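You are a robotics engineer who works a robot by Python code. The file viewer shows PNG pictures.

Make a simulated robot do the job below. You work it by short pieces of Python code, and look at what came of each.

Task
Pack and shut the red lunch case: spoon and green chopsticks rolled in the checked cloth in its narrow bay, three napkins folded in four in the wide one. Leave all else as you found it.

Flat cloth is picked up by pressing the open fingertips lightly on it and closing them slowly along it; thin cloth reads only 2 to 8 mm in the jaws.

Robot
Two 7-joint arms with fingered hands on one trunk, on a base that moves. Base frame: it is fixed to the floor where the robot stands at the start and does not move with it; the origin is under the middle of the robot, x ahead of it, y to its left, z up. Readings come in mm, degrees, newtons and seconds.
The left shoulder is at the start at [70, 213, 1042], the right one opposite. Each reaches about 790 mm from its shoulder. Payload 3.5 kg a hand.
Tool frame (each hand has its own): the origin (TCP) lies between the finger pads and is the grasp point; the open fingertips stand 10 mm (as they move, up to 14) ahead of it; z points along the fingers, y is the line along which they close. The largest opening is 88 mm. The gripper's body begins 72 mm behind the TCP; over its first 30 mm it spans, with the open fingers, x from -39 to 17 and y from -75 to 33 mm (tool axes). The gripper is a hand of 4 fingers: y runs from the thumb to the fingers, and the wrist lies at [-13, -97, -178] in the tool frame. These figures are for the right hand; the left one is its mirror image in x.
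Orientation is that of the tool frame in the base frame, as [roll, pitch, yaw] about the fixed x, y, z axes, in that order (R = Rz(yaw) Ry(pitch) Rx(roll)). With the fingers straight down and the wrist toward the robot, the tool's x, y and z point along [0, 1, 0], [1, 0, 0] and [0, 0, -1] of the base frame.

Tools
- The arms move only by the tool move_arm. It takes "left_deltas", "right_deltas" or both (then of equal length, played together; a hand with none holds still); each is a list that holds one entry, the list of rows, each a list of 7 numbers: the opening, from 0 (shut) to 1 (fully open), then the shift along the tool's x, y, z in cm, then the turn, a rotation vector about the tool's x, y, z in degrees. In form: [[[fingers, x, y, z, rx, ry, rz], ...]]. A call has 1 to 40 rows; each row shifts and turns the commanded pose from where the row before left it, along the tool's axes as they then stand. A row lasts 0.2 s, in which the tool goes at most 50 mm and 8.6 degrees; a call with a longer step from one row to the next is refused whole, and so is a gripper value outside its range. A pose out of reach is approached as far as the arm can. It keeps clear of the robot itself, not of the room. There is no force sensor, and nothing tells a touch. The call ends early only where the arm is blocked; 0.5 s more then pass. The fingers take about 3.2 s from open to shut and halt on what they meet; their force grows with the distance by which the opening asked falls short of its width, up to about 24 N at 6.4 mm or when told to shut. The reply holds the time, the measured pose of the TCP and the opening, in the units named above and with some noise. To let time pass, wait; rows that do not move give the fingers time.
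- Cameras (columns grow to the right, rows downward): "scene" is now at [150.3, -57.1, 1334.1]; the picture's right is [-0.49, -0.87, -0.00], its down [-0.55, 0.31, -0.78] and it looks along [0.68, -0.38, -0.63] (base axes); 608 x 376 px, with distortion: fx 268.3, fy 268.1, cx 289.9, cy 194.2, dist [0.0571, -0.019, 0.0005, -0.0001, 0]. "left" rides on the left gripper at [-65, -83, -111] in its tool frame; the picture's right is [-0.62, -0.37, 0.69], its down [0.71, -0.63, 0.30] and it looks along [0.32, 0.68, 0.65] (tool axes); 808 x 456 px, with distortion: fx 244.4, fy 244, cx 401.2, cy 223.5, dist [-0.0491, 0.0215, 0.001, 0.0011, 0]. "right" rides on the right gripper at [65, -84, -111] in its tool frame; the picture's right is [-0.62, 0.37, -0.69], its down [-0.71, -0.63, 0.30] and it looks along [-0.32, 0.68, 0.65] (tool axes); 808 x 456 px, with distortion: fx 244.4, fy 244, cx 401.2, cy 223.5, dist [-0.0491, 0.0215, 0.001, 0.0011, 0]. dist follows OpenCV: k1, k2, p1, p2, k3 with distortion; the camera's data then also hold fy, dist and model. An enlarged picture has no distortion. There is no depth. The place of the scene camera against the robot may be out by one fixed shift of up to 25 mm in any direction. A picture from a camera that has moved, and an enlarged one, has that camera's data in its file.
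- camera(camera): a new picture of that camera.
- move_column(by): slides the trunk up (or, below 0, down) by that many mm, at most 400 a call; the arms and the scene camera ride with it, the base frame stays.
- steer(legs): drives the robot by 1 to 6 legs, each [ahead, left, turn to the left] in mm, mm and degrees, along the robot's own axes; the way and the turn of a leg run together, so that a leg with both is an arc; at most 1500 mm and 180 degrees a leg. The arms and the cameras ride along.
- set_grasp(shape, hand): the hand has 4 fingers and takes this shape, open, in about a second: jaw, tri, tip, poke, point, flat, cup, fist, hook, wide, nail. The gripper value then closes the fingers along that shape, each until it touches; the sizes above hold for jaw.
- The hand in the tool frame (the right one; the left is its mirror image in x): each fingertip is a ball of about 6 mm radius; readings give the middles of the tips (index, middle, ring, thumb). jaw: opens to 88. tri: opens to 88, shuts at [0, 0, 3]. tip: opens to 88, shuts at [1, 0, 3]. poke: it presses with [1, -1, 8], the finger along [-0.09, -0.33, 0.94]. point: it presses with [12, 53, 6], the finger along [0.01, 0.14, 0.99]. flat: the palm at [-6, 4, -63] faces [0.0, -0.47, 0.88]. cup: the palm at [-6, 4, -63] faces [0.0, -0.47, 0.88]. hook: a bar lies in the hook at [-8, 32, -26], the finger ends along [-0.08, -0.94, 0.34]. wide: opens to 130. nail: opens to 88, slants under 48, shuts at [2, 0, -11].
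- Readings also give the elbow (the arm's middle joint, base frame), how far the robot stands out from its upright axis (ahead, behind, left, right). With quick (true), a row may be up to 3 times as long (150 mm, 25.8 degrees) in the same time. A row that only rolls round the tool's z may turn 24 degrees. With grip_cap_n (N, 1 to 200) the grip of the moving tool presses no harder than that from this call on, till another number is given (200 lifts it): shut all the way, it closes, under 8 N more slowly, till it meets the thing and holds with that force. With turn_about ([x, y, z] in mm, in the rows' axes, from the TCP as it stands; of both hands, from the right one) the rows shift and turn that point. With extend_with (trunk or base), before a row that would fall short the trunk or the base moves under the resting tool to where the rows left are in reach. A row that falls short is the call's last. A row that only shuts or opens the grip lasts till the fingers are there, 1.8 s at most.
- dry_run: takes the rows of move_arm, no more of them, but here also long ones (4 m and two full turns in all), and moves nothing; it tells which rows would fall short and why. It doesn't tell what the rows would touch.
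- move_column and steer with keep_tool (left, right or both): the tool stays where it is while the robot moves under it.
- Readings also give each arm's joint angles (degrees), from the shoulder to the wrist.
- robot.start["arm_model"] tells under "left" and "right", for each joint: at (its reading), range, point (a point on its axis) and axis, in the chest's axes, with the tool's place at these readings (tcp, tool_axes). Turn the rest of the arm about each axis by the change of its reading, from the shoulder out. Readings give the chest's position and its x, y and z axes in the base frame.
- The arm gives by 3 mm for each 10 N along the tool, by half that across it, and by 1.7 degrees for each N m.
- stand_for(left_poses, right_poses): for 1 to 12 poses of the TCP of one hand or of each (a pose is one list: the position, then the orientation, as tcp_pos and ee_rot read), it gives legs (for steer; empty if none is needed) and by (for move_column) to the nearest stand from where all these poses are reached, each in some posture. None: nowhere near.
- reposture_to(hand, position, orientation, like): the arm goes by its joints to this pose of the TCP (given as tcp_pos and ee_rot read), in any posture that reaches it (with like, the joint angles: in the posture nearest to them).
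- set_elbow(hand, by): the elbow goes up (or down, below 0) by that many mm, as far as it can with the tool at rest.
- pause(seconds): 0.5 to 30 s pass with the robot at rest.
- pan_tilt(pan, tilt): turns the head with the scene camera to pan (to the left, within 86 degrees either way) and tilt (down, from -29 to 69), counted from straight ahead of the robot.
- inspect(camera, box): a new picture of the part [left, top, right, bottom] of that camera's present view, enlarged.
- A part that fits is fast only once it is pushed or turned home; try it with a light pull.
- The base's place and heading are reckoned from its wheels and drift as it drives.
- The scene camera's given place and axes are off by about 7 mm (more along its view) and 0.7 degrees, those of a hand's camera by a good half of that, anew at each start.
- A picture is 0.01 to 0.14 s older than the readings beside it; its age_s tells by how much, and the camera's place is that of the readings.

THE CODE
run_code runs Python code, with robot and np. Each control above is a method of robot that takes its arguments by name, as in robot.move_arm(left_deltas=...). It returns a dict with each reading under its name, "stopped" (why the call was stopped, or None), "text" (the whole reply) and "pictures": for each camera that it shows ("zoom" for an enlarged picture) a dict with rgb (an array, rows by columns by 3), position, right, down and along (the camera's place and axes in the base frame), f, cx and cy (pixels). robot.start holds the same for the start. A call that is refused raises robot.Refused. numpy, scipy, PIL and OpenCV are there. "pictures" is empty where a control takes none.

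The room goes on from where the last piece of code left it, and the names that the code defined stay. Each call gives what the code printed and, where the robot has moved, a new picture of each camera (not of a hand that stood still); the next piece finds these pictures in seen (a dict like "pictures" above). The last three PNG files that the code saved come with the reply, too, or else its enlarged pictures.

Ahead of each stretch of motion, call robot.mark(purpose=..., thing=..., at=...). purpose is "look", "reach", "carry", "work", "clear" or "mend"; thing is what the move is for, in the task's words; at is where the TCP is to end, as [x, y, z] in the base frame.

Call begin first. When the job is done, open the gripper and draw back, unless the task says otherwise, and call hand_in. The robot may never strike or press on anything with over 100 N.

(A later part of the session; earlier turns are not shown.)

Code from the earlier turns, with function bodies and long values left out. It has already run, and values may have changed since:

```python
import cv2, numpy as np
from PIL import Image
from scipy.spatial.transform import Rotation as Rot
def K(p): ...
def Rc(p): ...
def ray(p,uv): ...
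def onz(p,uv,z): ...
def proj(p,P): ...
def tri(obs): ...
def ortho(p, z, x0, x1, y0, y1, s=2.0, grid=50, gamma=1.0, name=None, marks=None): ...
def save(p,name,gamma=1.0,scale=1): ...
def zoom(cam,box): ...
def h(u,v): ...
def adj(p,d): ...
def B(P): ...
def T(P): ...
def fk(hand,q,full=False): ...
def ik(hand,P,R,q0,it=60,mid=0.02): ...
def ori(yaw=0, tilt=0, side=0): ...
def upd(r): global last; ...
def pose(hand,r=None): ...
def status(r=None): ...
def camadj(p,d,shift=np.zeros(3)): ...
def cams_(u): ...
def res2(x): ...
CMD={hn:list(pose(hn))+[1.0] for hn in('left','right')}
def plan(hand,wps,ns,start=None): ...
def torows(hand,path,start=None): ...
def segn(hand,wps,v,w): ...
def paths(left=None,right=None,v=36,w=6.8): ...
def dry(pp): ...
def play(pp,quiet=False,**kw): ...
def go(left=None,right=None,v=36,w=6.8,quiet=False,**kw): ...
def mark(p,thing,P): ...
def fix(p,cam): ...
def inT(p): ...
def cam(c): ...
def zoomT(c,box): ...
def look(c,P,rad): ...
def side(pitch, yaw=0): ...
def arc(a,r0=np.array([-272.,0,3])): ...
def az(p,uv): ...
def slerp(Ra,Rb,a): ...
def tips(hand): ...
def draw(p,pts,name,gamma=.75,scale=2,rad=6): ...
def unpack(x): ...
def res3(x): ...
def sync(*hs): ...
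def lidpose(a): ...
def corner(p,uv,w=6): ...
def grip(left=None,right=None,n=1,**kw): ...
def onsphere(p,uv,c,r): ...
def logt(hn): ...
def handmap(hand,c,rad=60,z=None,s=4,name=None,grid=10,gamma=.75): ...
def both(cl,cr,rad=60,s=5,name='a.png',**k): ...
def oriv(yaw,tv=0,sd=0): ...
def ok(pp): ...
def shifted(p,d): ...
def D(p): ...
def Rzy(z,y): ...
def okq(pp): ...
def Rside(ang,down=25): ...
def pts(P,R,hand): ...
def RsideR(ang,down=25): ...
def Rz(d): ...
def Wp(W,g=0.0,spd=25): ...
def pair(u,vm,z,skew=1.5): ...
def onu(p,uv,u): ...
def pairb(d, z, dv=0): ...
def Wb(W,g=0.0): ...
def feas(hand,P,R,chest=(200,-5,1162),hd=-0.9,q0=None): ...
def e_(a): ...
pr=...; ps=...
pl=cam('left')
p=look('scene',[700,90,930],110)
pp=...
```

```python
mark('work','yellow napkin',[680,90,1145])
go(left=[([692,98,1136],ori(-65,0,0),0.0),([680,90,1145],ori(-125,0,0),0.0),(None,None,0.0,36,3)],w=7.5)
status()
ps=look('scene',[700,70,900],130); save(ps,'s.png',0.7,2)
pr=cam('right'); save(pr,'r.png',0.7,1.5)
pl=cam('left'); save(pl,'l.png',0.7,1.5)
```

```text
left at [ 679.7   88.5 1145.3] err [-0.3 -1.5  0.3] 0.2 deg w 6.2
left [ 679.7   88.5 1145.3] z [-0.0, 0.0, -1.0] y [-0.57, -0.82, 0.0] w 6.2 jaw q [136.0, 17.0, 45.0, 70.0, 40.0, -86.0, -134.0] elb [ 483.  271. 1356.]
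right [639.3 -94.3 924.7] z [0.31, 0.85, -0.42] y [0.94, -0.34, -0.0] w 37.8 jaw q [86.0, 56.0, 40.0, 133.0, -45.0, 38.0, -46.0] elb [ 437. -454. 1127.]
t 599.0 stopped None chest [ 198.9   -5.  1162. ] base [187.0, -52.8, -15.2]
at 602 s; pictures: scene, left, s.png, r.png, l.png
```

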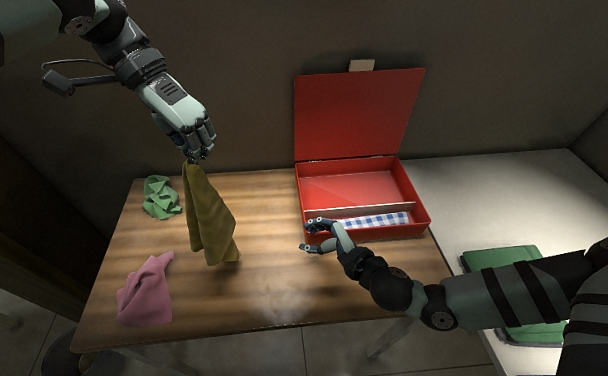

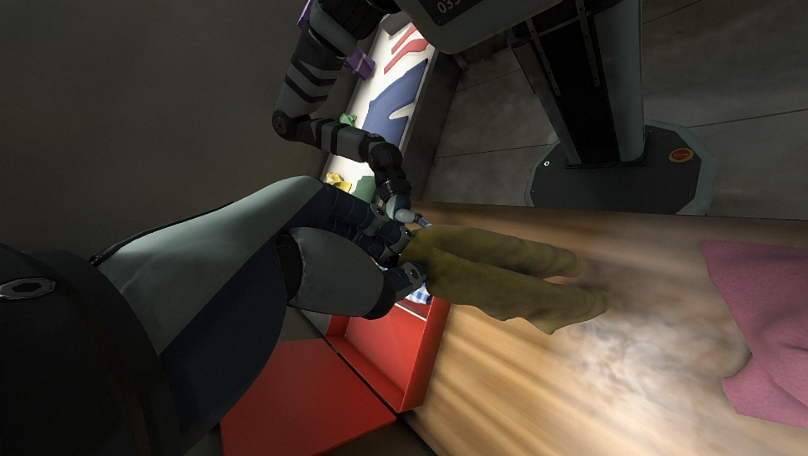

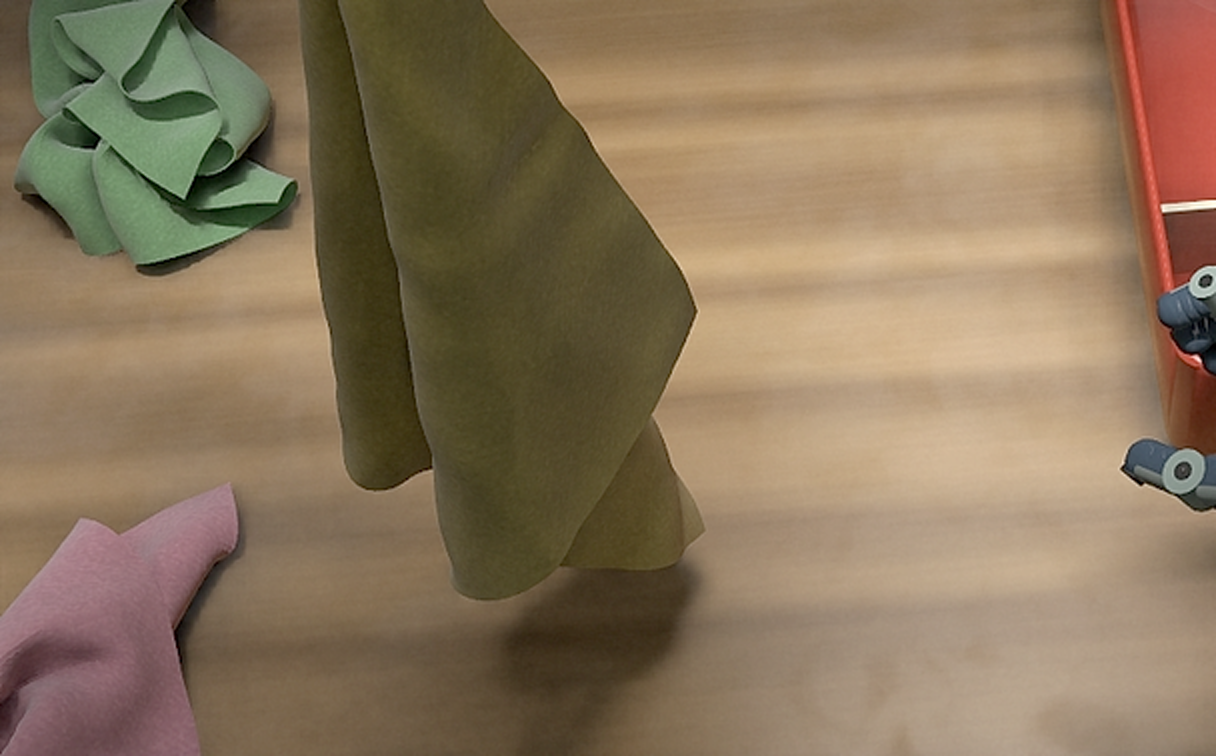

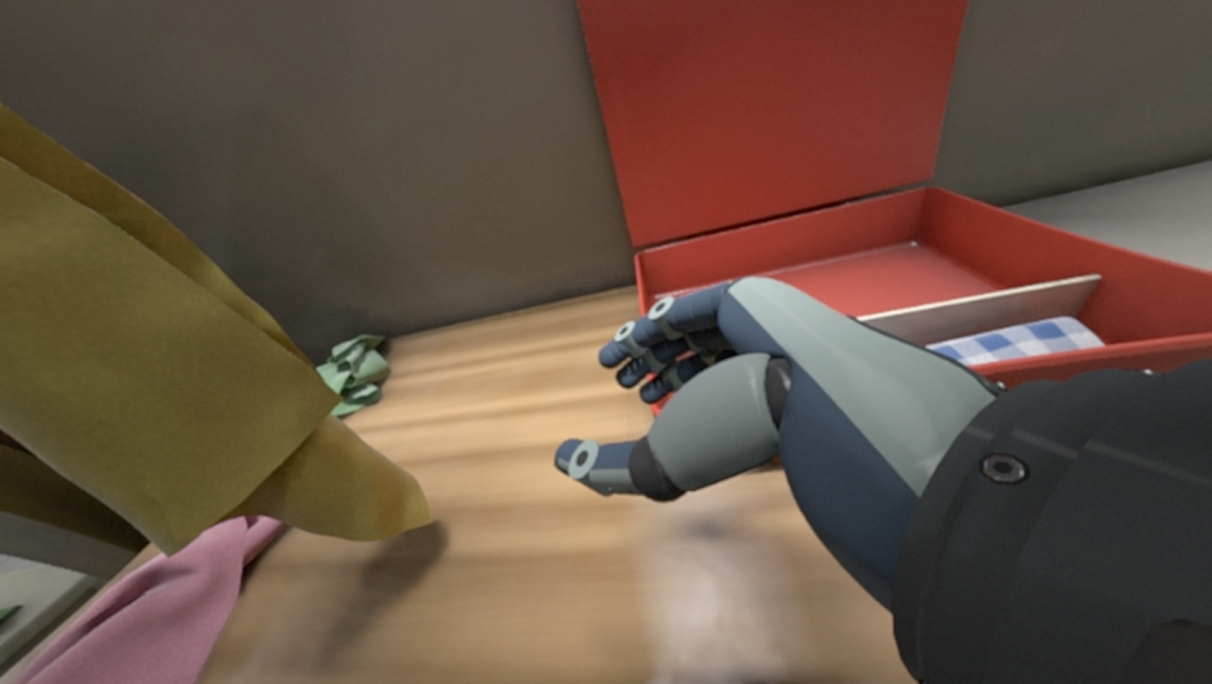

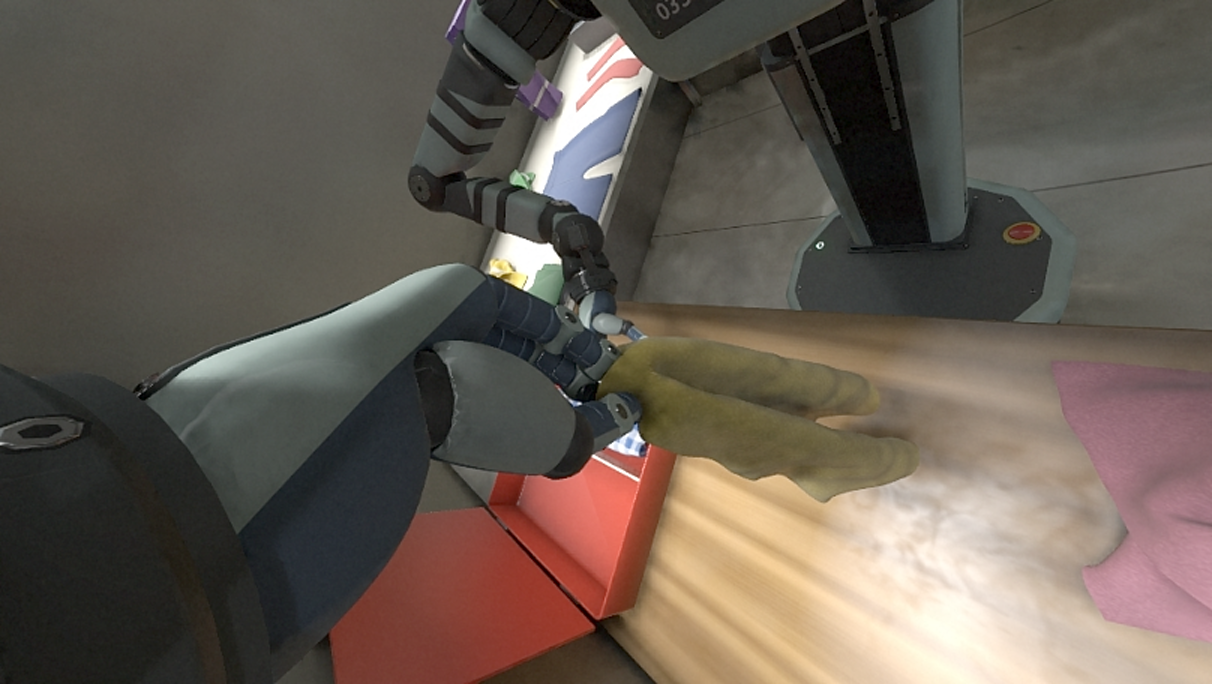

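```python
def t2(a,b,p1=None,p2=None): return tri([(p1 or ps,h(*a)),(p2 or pr,np.array(b)/1.5)])
print('corner',t2((695,311),(340,398)))
print('lowest',t2((706,530),(431,521)))
print('lobe',t2((500,598),(168,555)))
def curve_match(pa,uv,pb,poly,sb=1.5):
    # point on the ray of uv in pa whose picture in pb lies nearest to the polyline
    o,d=ray(pa,uv); ts=np.arange(60,900,.5); X=o+ts[:,None]*d; q=proj(pb,X)*sb
    poly=np.array(poly,float); S=np.concatenate([np.linspace(poly[i],poly[i+1],60) for i in range(len(poly)-1)])
    dd=np.linalg.norm(q[:,None]-S[None],axis=2).min(1); i=dd.argmin(); return X[i].round(1),round(dd[i],1)
low=[(340,398),(290,455),(235,508),(168,555)]; up=[(340,398),(300,360),(230,305),(150,248),(60,192),(0,157)]
for a in [(655,410),(610,490),(565,565)]: print('lower edge',curve_match(ps,h(*a),pr,low))
for a in [(660,240),(610,165),(545,75)]: print('upper edge',curve_match(ps,h(*a),pr,up))
```

```text
corner (array([667.1,  45.8, 941.2]), [7.7, 7.7])
lowest (array([654.4,  56.5, 827.7]), [5.4, 5.4])
lobe (array([594.1, 100. , 924.1]), [1.3, 1.3])
lower edge (array([646.7,  56.4, 933.8]), np.float64(0.6))
lower edge (array([624.1,  69.6, 928.8]), np.float64(0.2))
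lower edge (array([602. ,  81.5, 927.8]), np.float64(0.7))
upper edge (array([ 648.6,   41.5, 1017.6]), np.float64(0.6))
upper edge (array([ 645.7,   47.8, 1055.3]), np.float64(0.5))
upper edge (array([ 663.6,   61.9, 1070.8]), np.float64(34.7))
at 602 s; pictures: none, as the robot has not moved
```

```python
ps=look('scene',[670,70,910],90); save(ps,'s.png',0.7,2)
pr=cam('right'); save(pr,'r.png',0.7,1.5)
```

```text
at 605 s; pictures: s.png, r.png
```

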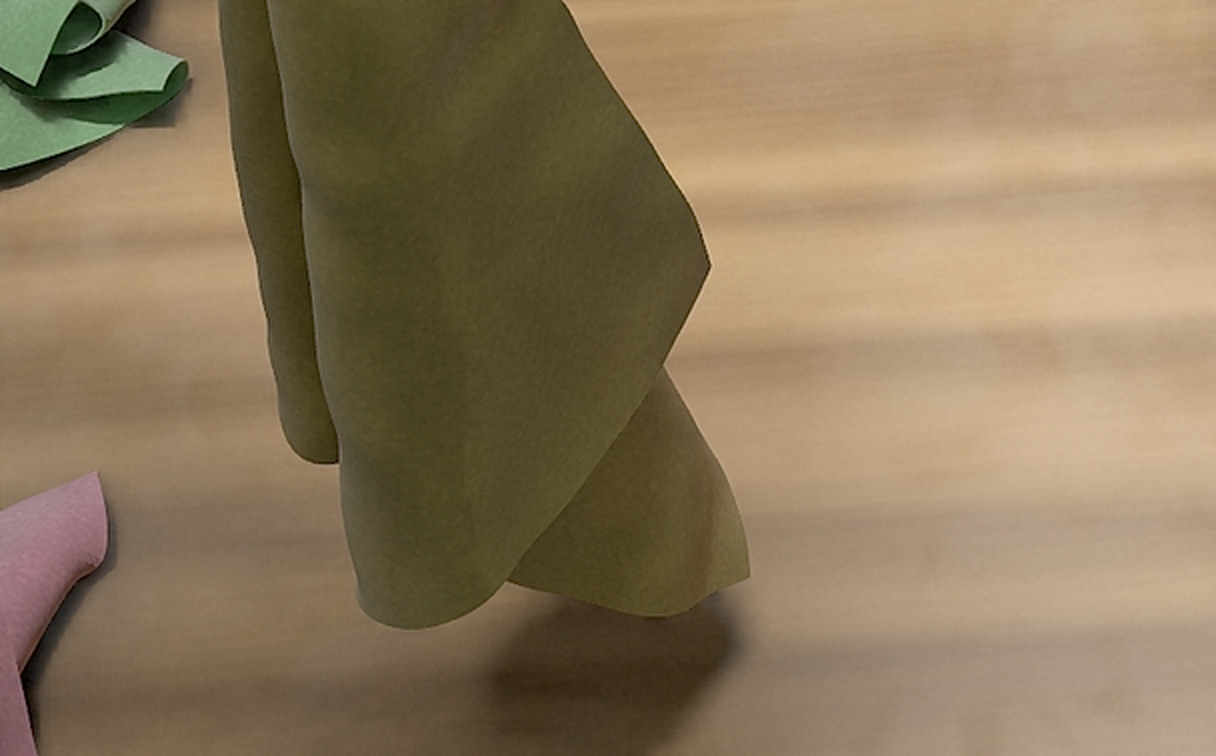

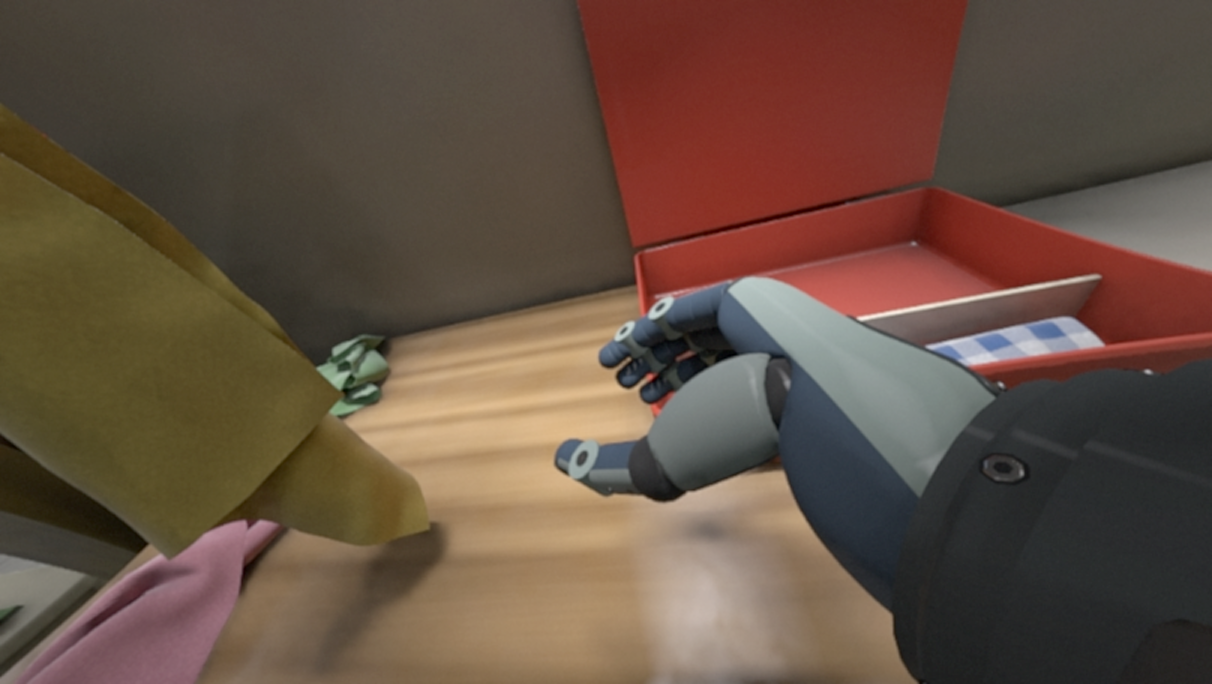

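```python
OFF=dict(left=np.array([4.,1,0]),right=np.array([-8.,6,-6]))
def toS(p,hand):
    q=dict(p); q['position']=np.array(p['position'])-OFF[hand]; return q
prs=toS(pr,'right')
for nm,a,b in [('corner',(711,266),(341,396)),('lowest',(750,577),(430,529)),('lobe',(440,627),(169,558)),('green tip',(188,72),(390,366))]:
    print(nm,t2(a,b),t2(a,b,ps,prs))
low=[(341,396),(290,456),(235,510),(169,558)]; up=[(341,396),(300,358),(230,302),(150,245),(60,189),(0,153)]
for a in [(663,365),(590,478),(520,565)]: print('lower edge',curve_match(ps,h(*a),prs,low))
for a in [(692,210),(630,105),(570,10)]: print('upper edge',curve_match(ps,h(*a),prs,up))
pz=look('scene',pose('right')[0],60)
im=(255*(pz['rgb']/255.)**.7).astype(np.uint8); im=cv2.resize(im,None,fx=2,fy=2,interpolation=cv2.INTER_CUBIC)
for t in tips('right'):
    q=proj(pz,t-OFF['right'])[0]*2+.5; cv2.circle(im,(int(q[0]),int(q[1])),int(6*2*pz['f']/np.linalg.norm(t-pz['position'])),(255,0,255),1)
Image.fromarray(im).save('s.png')
```

```text
corner (array([666.6,  49.2, 938.3]), [3.6, 3.6]) (array([671.6,  47.4, 940.3]), [2.0, 2.0])
lowest (array([646.4,  55. , 826.4]), [2.8, 2.8]) (array([653.7,  55.6, 822.9]), [2.2, 2.2])
lobe (array([595.7, 105.9, 920.4]), [2.1, 2.1]) (array([600.8, 106.1, 921.2]), [2.8, 2.8])
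green tip (array([845.4, 220. , 818. ]), [12.3, 12.3]) (array([849. , 216.7, 821.6]), [18.0, 18.0])
lower edge (array([647.8,  58.6, 935.5]), np.float64(0.4))
lower edge (array([624.7,  74.3, 930.1]), np.float64(0.2))
lower edge (array([606.4,  88.2, 928.8]), np.float64(0.4))
upper edge (array([675.2,  50.1, 954.5]), np.float64(0.2))
upper edge (array([676.2,  56.8, 993.7]), np.float64(0.4))
upper edge (array([ 674.3,   62.3, 1029.4]), np.float64(0.2))
at 605 s; pictures: s.png
```

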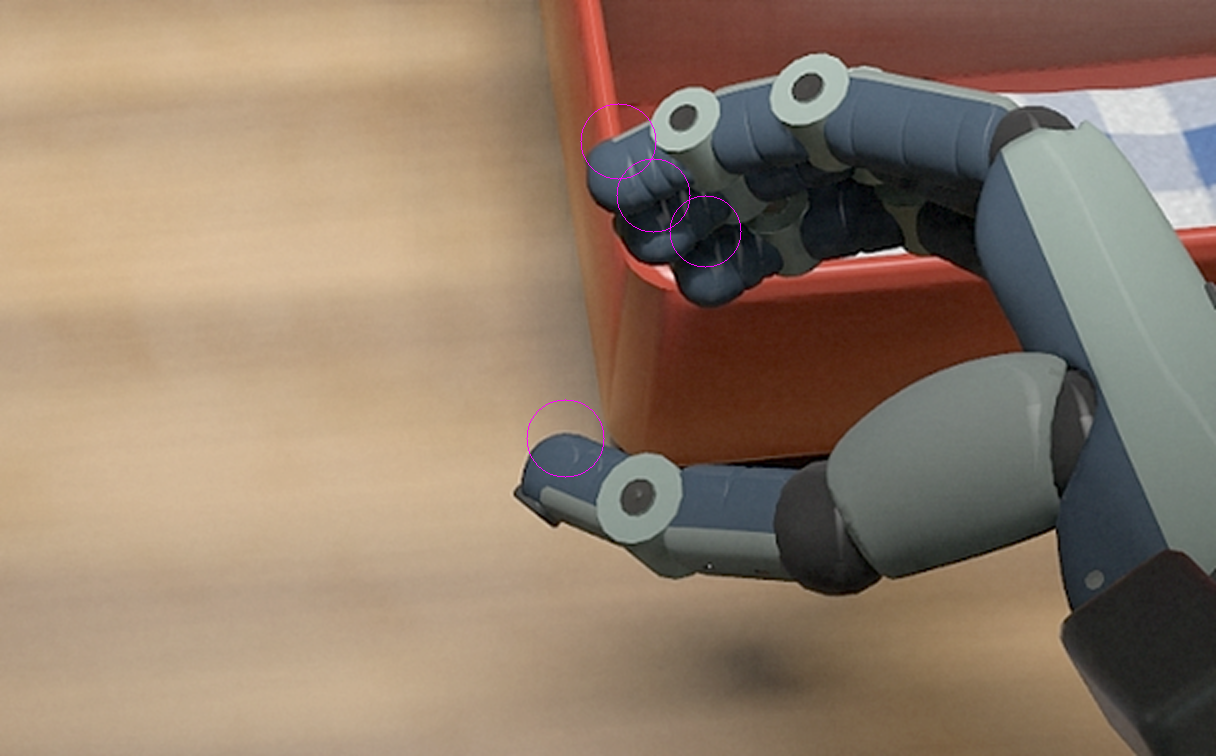

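```python
OFFS=dict(left=np.array([4.,1,0]),right=np.array([-4.,6,-2]))
def toS(p,hand):
    q=dict(p); q['position']=np.array(p['position'])-OFFS[hand]; return q
prs=toS(pr,'right'); Cn,res=t2((711,266),(341,396),ps,prs); print(Cn,res)
G=Cn+11*np.array([.05,.17,.98])+11*np.array([-.84,.53,-.1])+OFFS['right']; print(G)
for ang in (25,35,45):
    Rg=RsideR(ang,15); pre=G-42*Rg[:,2]
    pp=paths(right=[(pre+[5,-35,0],RsideR(ang-8,17),0.38),(pre,Rg,0.38),(G,Rg,0.38)])
    print(ang,okq(pp),feas('right',G,Rg,q0=[86,56,40,133,-45,38,-46]),pre)
```

```text
[671.3  48.7 936.4] [0.5, 0.5]
[658.6  62.4 944. ]
25 True ([89, 30, 50, 97, -27, -11, -17], 0, 0, 47) [675.7  25.7 954.9]
35 True ([88, 26, 51, 87, -26, -26, -15], 0, 0, 49) [681.9  29.2 954.9]
45 True ([86, 22, 54, 76, -26, -41, -13], 0, 0, 45) [687.3  33.8 954.9]
at 605 s; pictures: scene
```

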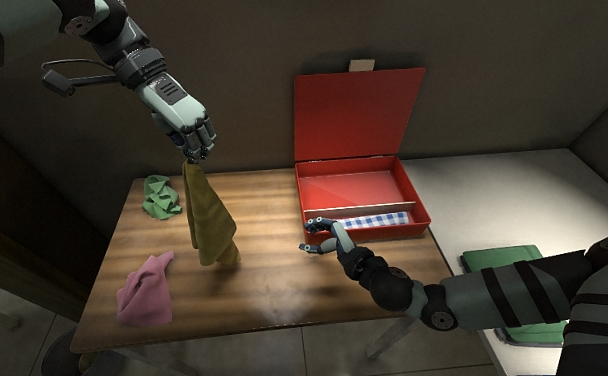

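```python
Rg=RsideR(45,15); pre=G-35*Rg[:,2]
mark('reach','yellow napkin corner',G)
go(right=[(pre+[12,-38,5],RsideR(30,17),0.38),(pre,Rg,0.38,18)])
def side_look(hand,C,rad=55,box=None):
    global ps,ph
    ps=look('scene',C,rad); save(ps,'s.png',0.7,2)
    ph=zoomT(hand,box or ([250,130,550,370] if hand=='right' else [258,130,558,370])); save(ph,'h.png',0.7,1.5)
side_look('right',[670,45,945])
```

```text
right at [681.7  39.2 952.6] err [-0.8  0.7 -0.5] 0.5 deg w 33.5
at 608 s; pictures: scene, right, s.png, h.png
```

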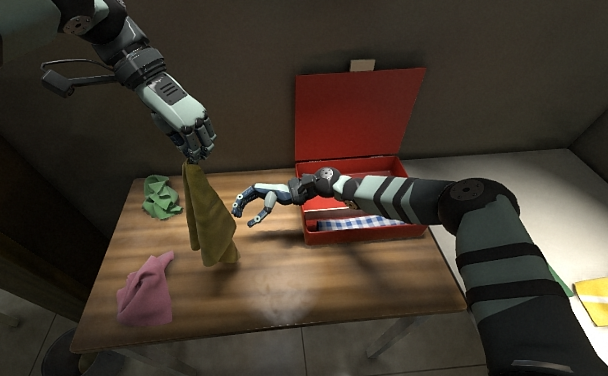

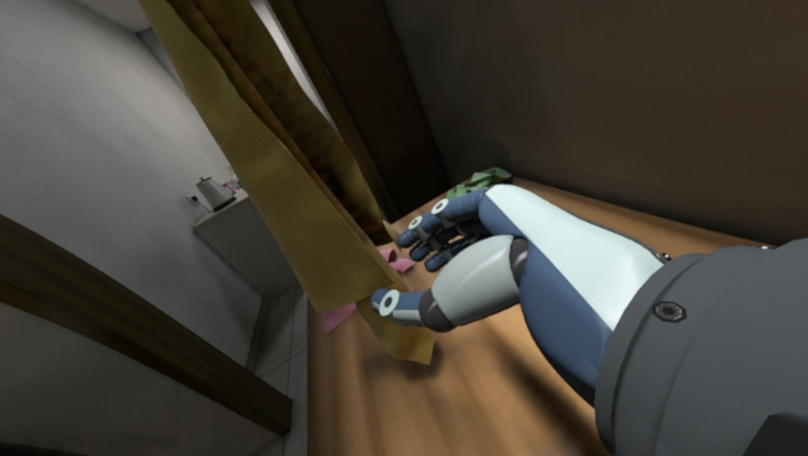

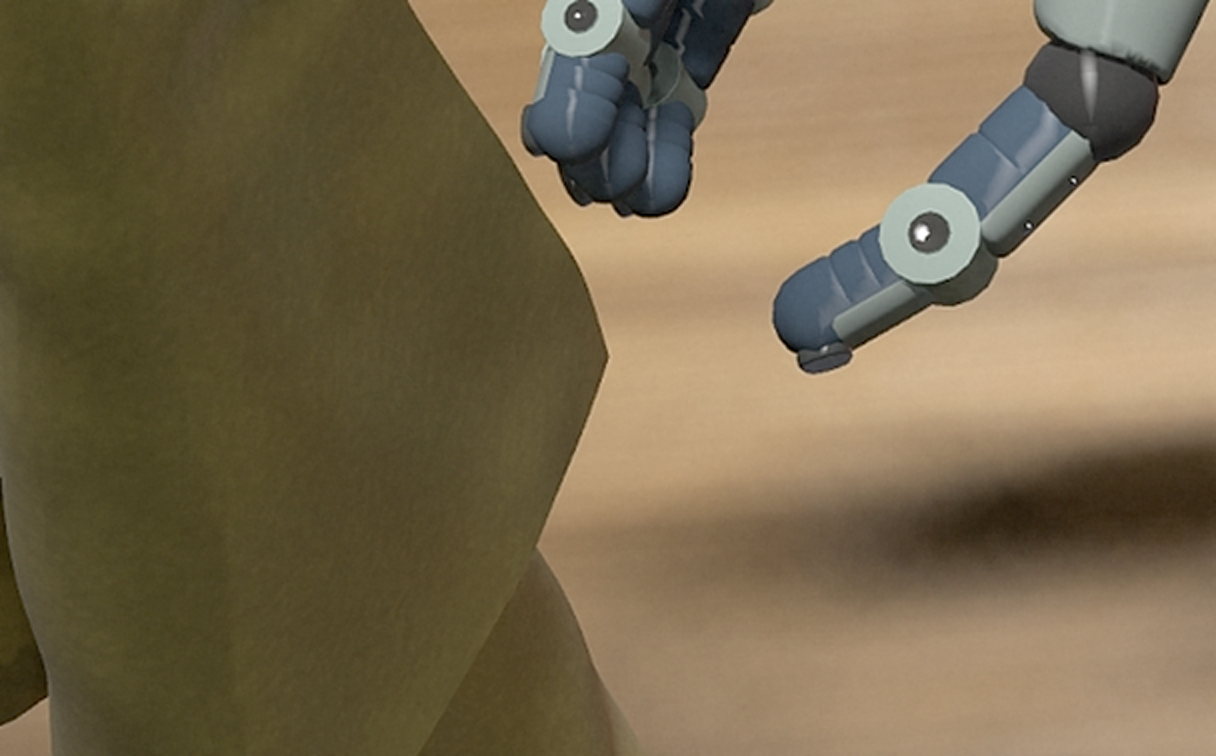

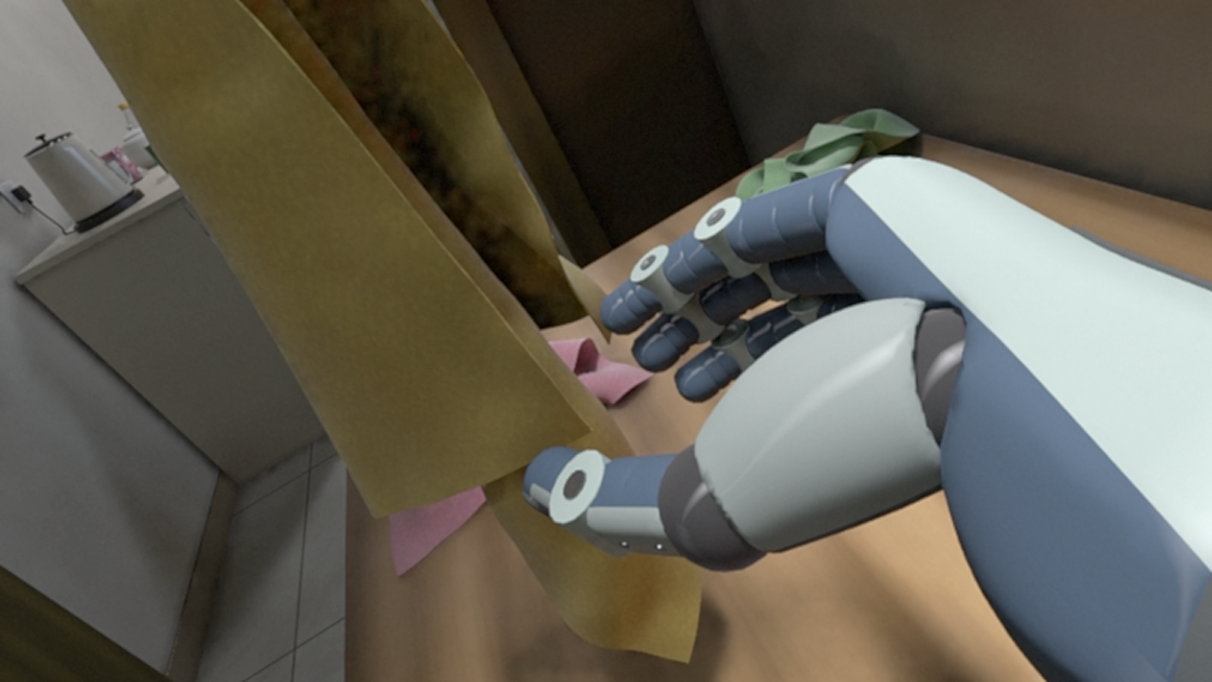

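```python
def intool(hand,X): 
    P,R=pose(hand); return (R.T@(np.array(X)+OFFS[hand]-P)).round(1)
phs=toS(ph,'right')
Cn,res=t2((608,357),(592,431),ps,phs); print(Cn,res,intool('right',Cn))
for a in [(580,268),(500,140),(420,20)]:
    X,_=curve_match(ps,h(*a),phs,[(592,431),(540,365),(460,265),(380,165),(300,70),(240,0)]); print('upper',X,_,intool('right',X))
for a in [(570,460),(538,547),(425,745)]:
    X,_=curve_match(ps,h(*a),phs,[(592,431),(525,466),(450,497),(375,516)]); print('lower',X,_,intool('right',X))
for a in [(545,555),(590,650),(630,740)]:
    X,_=curve_match(ps,h(*a),phs,[(380,125),(470,245),(548,335),(607,412),(635,452),(700,575),(690,660)]); print('lobe',X,_,intool('right',X))
for t,a in zip(tips('right')[[0,3]],[(575,118),(817,305)]): print(proj(ps,t-OFFS['right'])[0]*2,a)
```

```text
[677.7  49.9 933.4] [0.9, 0.9] [-16.    6.   22.3]
upper [675.   49.9 961.2] 0.3 [11.3  4.3 17.1]
upper [672.   54.5 995.9] 0.8 [46.2  5.7 13.4]
upper [ 668.8   58.8 1026.2] 0.8 [76.9  6.8 10.8]
lower [665.3  56.1 928.7] 0.3 [-17.2   1.6  36.2]
lower [653.   60.4 926.7] 0.4 [-16.1  -4.1  48.1]
lower [628.   75.9 919.6] 0.4 [-15.6 -10.9  77.6]
lobe [682.1  68.8 875.5] 0.9 [-69.6  22.   47. ]
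lobe [680.3  66.2 848.8] 0.4 [-95.5  18.6  53.3]
lobe [673.3  62.4 831.6] 0.1 [-111.5   10.8   59.9]
[565.4 136.6] (575, 118)
[823.9 324.5] (817, 305)
at 608 s; pictures: none, as the robot has not moved
```

```python
P,R,_=CMD['right']; G=P+R@np.array([-5,2,28.])
go(right=[(G,R,0.36,8)])
side_look('right',[665,50,940])
```

```text
right at [664.5  59.2 939.7] err [-1.2  1.  -1.3] 0.5 deg w 32.0
at 609 s; pictures: scene, right, s.png, h.png
```

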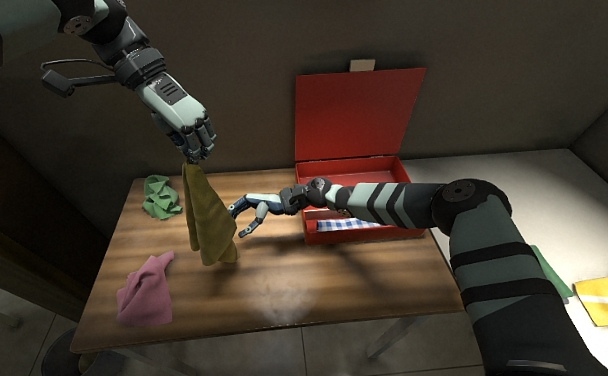

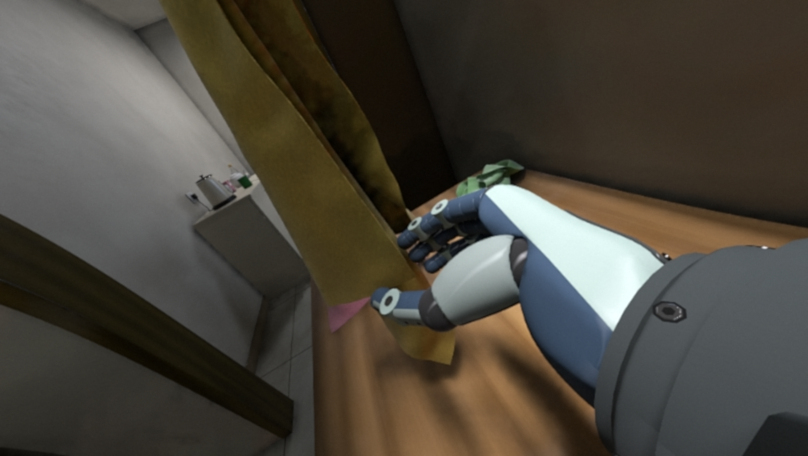

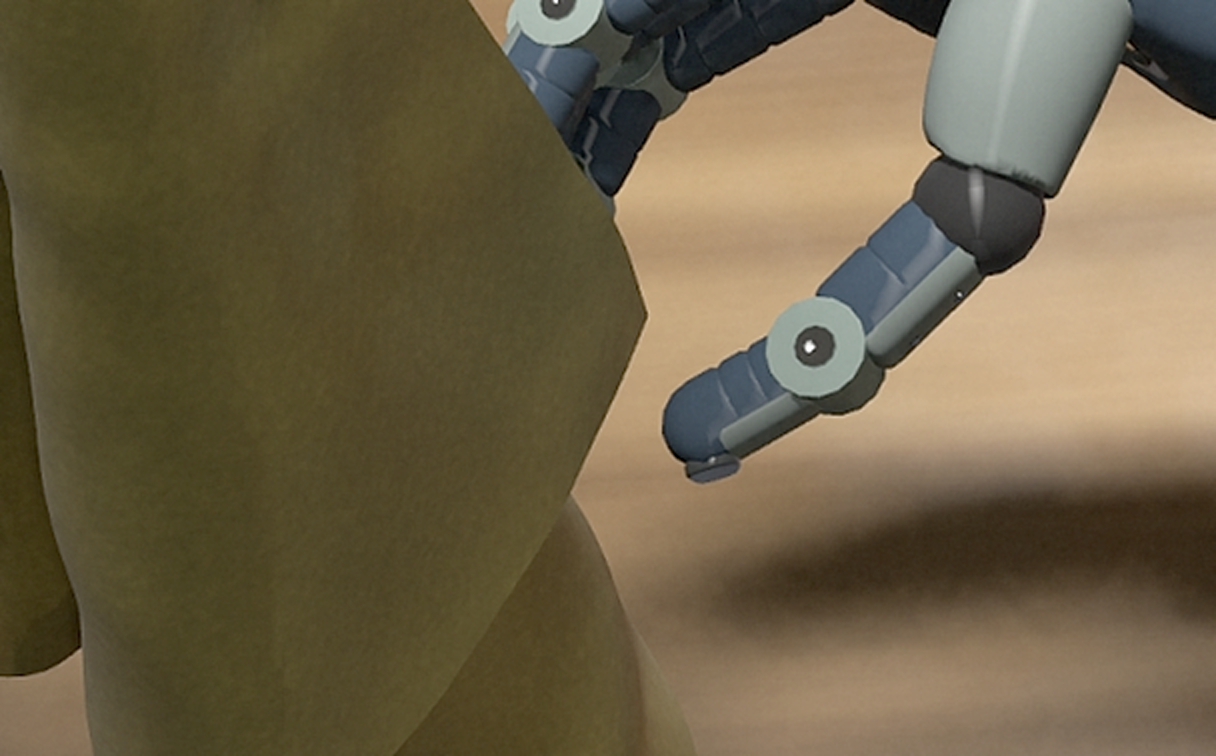

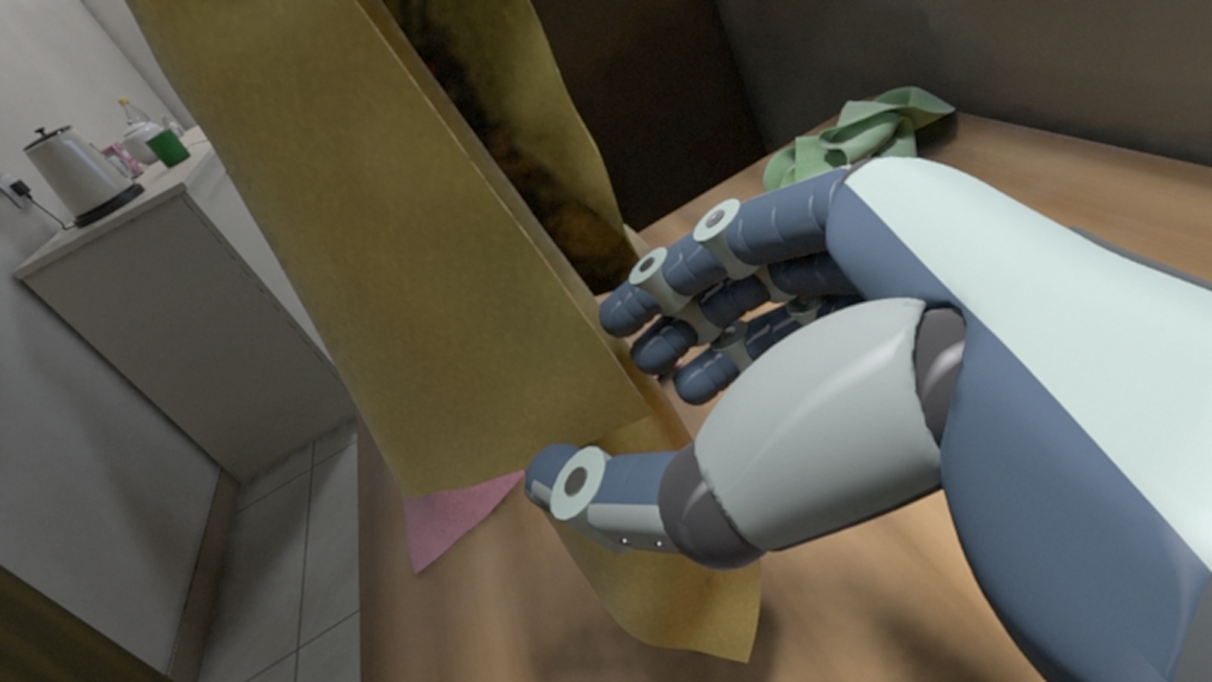

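```python
phs=toS(ph,'right')
Cn,res=t2((648,316),(652,415),ps,phs); print(Cn,res,intool('right',Cn))
for a in [(615,222),(540,105)]:
    X,_=curve_match(ps,h(*a),phs,[(652,415),(600,338),(520,230),(440,120),(355,0)]); print('upper',X,_,intool('right',X))
for a in [(610,410),(570,495)]:
    X,_=curve_match(ps,h(*a),phs,[(652,415),(590,440),(520,470),(410,497)]); print('lower',X,_,intool('right',X))
```

```text
[675.5  48.6 933. ] [1.2, 1.2] [-10.5   1.6  -5.7]
upper [672.7  49.1 963.2] 0.8 [ 19.3   0.3 -11.2]
upper [669.9  53.6 995.6] 0.7 [ 51.9   1.8 -14.4]
lower [664.1  54.9 929. ] 0.2 [-11.2  -2.    7.4]
lower [652.1  60.5 926.9] 0.5 [-10.   -6.5  20. ]
at 609 s; pictures: none, as the robot has not moved
```

```python
P,R,_=CMD['right']
go(right=[(P+R@np.array([0,0,2.]),R,0.0,36,6),(None,None,0.0,36,2)],grip_cap_n=12)
side_look('right',[665,50,940])
```

```text
right at [663.4  60.4 940.2] err [-0.9  0.9 -0.3] 0.5 deg w 0.0
at 615 s; pictures: scene, right, s.png, h.png
```

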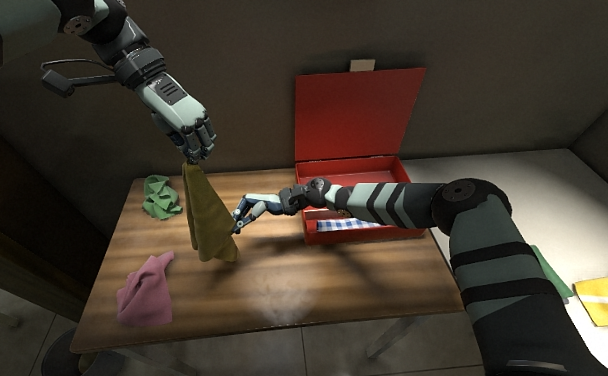

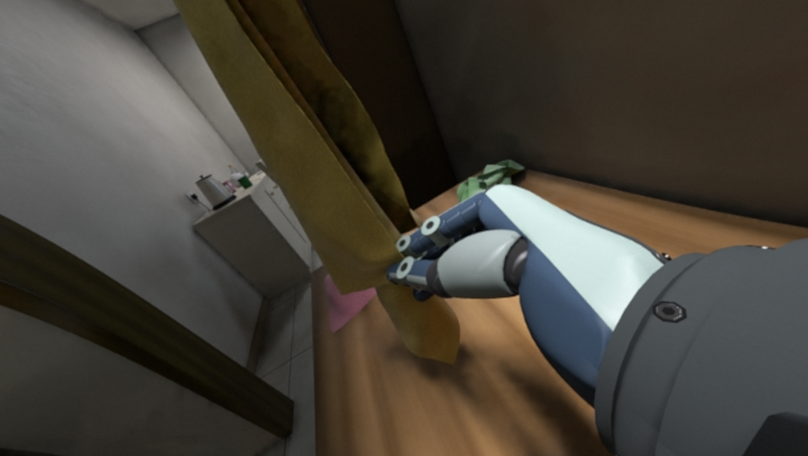

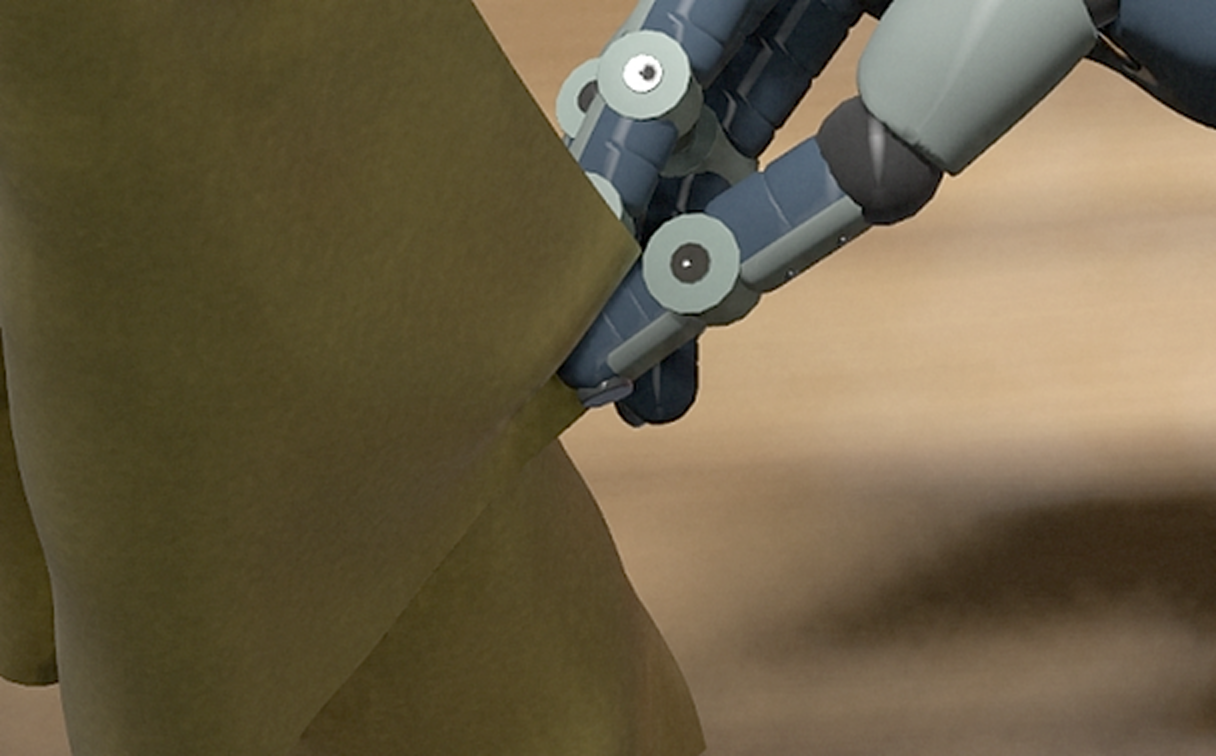

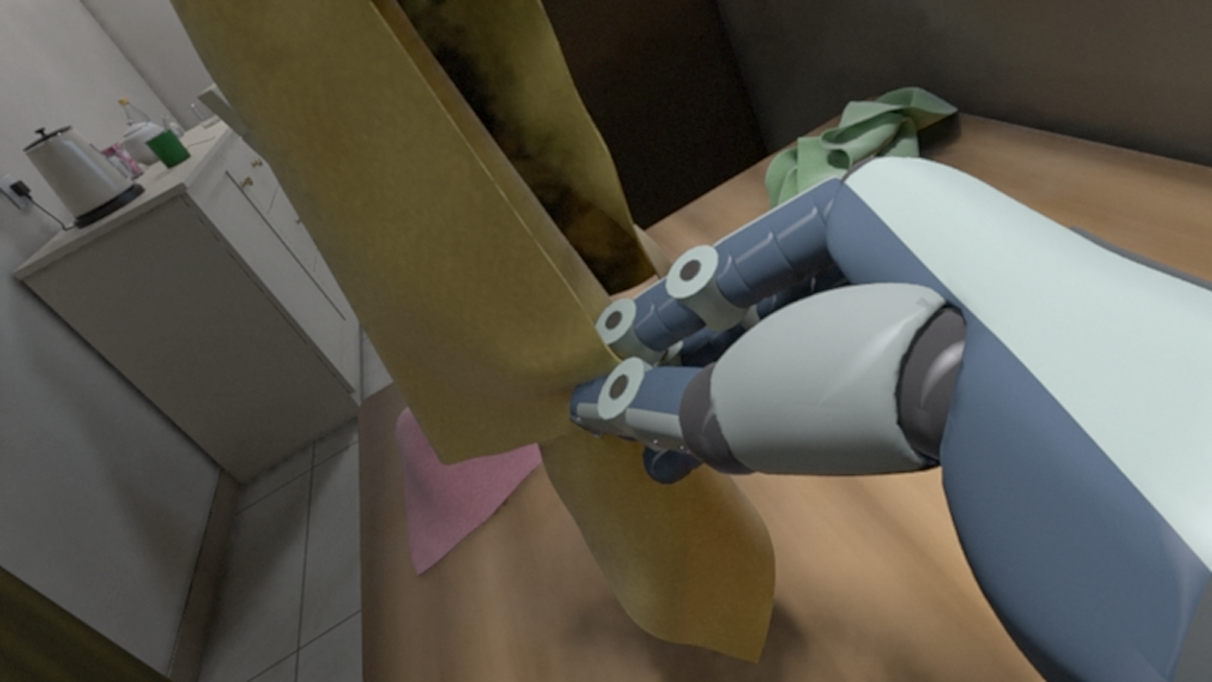

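```python
def mixR(A,B_,a): return A@Rot.from_rotvec(a*Rot.from_matrix(A.T@B_).as_rotvec()).as_matrix()
R1=ori(10,0,10)
pp=paths(left=[([700,128,1100],ori(-85,0,0),0.0),([720,160,1040],ori(-45,0,-10),0.0)],right=[([665,12,985],mixR(CMD['right'][1],R1,.5),0.0),([665,-5,1065],R1,0.0)],w=7.5)
print([round(np.linalg.norm(a[0]-b[0])) for a,b in zip(pp['left'],pp['right'])])
if ok(pp):
    mark('work','yellow napkin',[665,-5,1065])
    play(pp); status()
    ps=look('scene',[690,80,980],150); save(ps,'s.png',0.7,2)
```

```text
[200, 192, 184, 177, 172, 167, 162, 157, 158, 162, 169, 176]
left at [ 719.1  159.  1040.7] err [-0.9 -1.   0.7] 0.2 deg w 6.2
right at [ 663.4   -4.4 1064.4] err [-1.6  0.6 -0.6] 0.1 deg w 0.0
left [ 719.1  159.  1040.7] z [-0.12, -0.12, -0.98] y [0.71, -0.71, -0.0] w 6.2 jaw q [119.0, 51.0, 70.0, 98.0, 51.0, -22.0, -72.0] elb [ 457.  417. 1255.]
right [ 663.4   -4.4 1064.4] z [-0.03, 0.17, -0.98] y [0.99, 0.17, 0.0] w 0.0 jaw q [153.0, 6.0, 43.0, 117.0, 27.0, -4.0, 11.0] elb [ 416. -233. 1415.]
t 618.4 stopped None chest [ 198.7   -3.  1162.4] base [187.0, -52.8, -15.2]
at 620 s; pictures: scene, right, left, s.png
```

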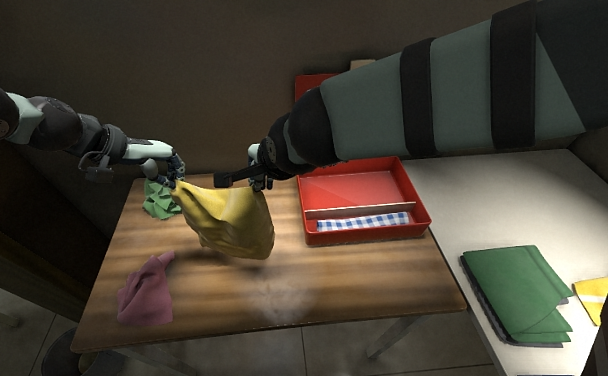

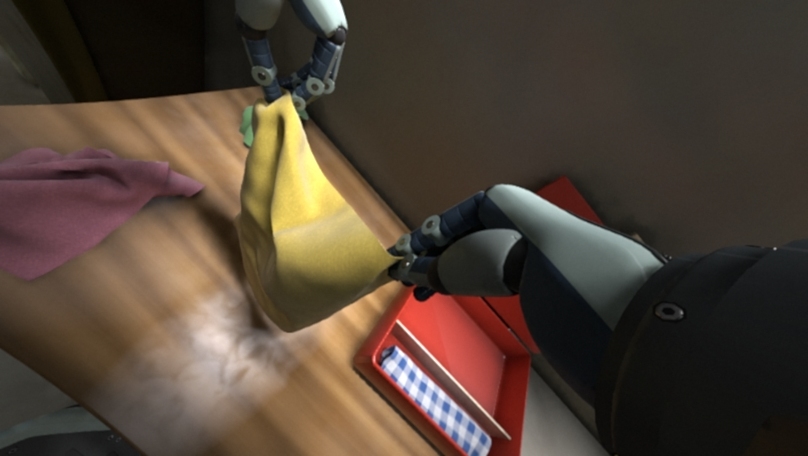

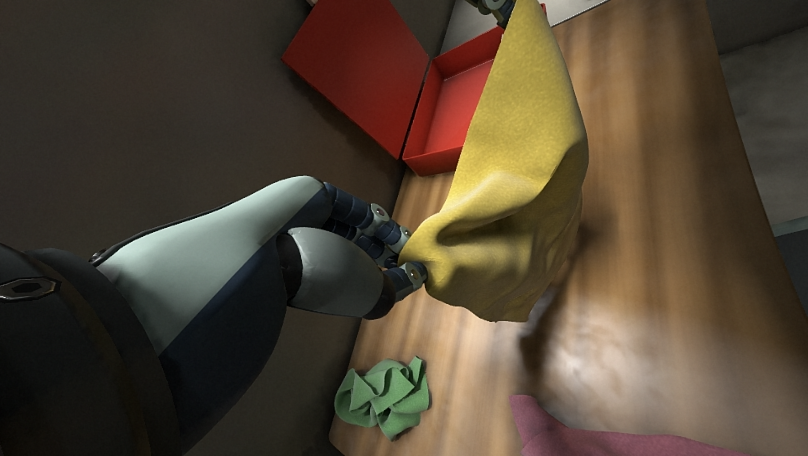

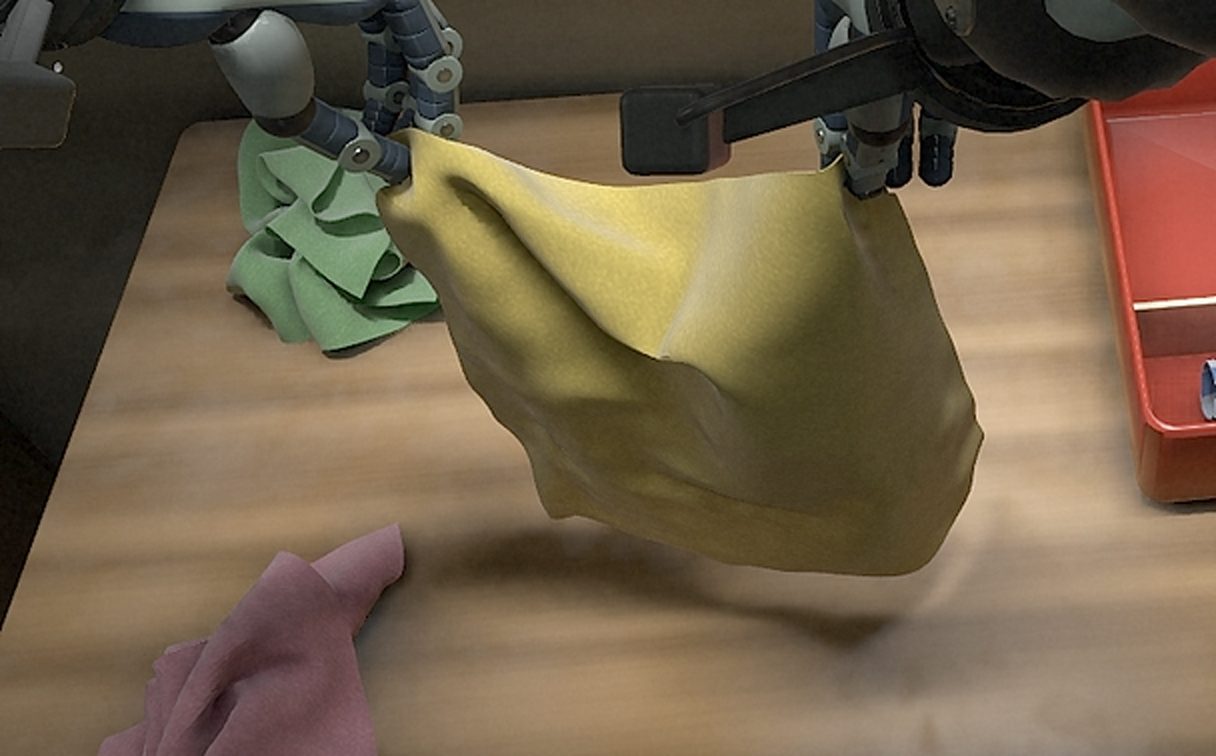

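```python
R2=ori(10,0,10)
pp=paths(left=[([700,95,985],Rside(28,45),0.0),([695,88,962],Rside(22,32),0.42,36,5),([705,165,945],Rside(15,20),0.42,25)],
         right=[([665,0,1125],R2,0.0),([665,0,1135],R2,0.0),([665,0,1135],R2,0.0)],w=7.5)
print([round(np.linalg.norm(a[0]-b[0])) for a,b in zip(pp['left'],pp['right'])])
if ok(pp):
    mark('reach','yellow napkin second corner',[690,70,920])
    play(pp); status()
    ps=look('scene',[670,40,960],150); save(ps,'s.png',0.7,2)
    pl=cam('left'); save(pl,'l.png',0.7,1.5)
```

```text
[169, 162, 158, 160, 166, 173, 178, 184, 188, 192, 196, 206, 223, 242, 255]
left at [703.6 164.6 946. ] err [-1.4 -0.4  1. ] 0.3 deg w 35.9
right at [ 663.5   -0.  1133.7] err [-1.5 -0.  -1.3] 0.2 deg w 0.0
left [703.6 164.6 946. ] z [-0.24, -0.91, -0.34] y [0.97, -0.26, -0.01] w 35.9 jaw q [76.0, 67.0, 78.0, 94.0, 0.0, -34.0, -33.0] elb [ 409.  465. 1122.]
right [ 663.5   -0.  1133.7] z [-0.03, 0.17, -0.98] y [0.99, 0.17, -0.0] w 0.0 jaw q [160.0, 8.0, 46.0, 111.0, 28.0, -16.0, 10.0] elb [ 382. -240. 1432.]
t 623.9 stopped None chest [ 198.5   -2.6 1162.4] base [187.0, -52.8, -15.2]
at 626 s; pictures: scene, right, left, s.png, l.png
```

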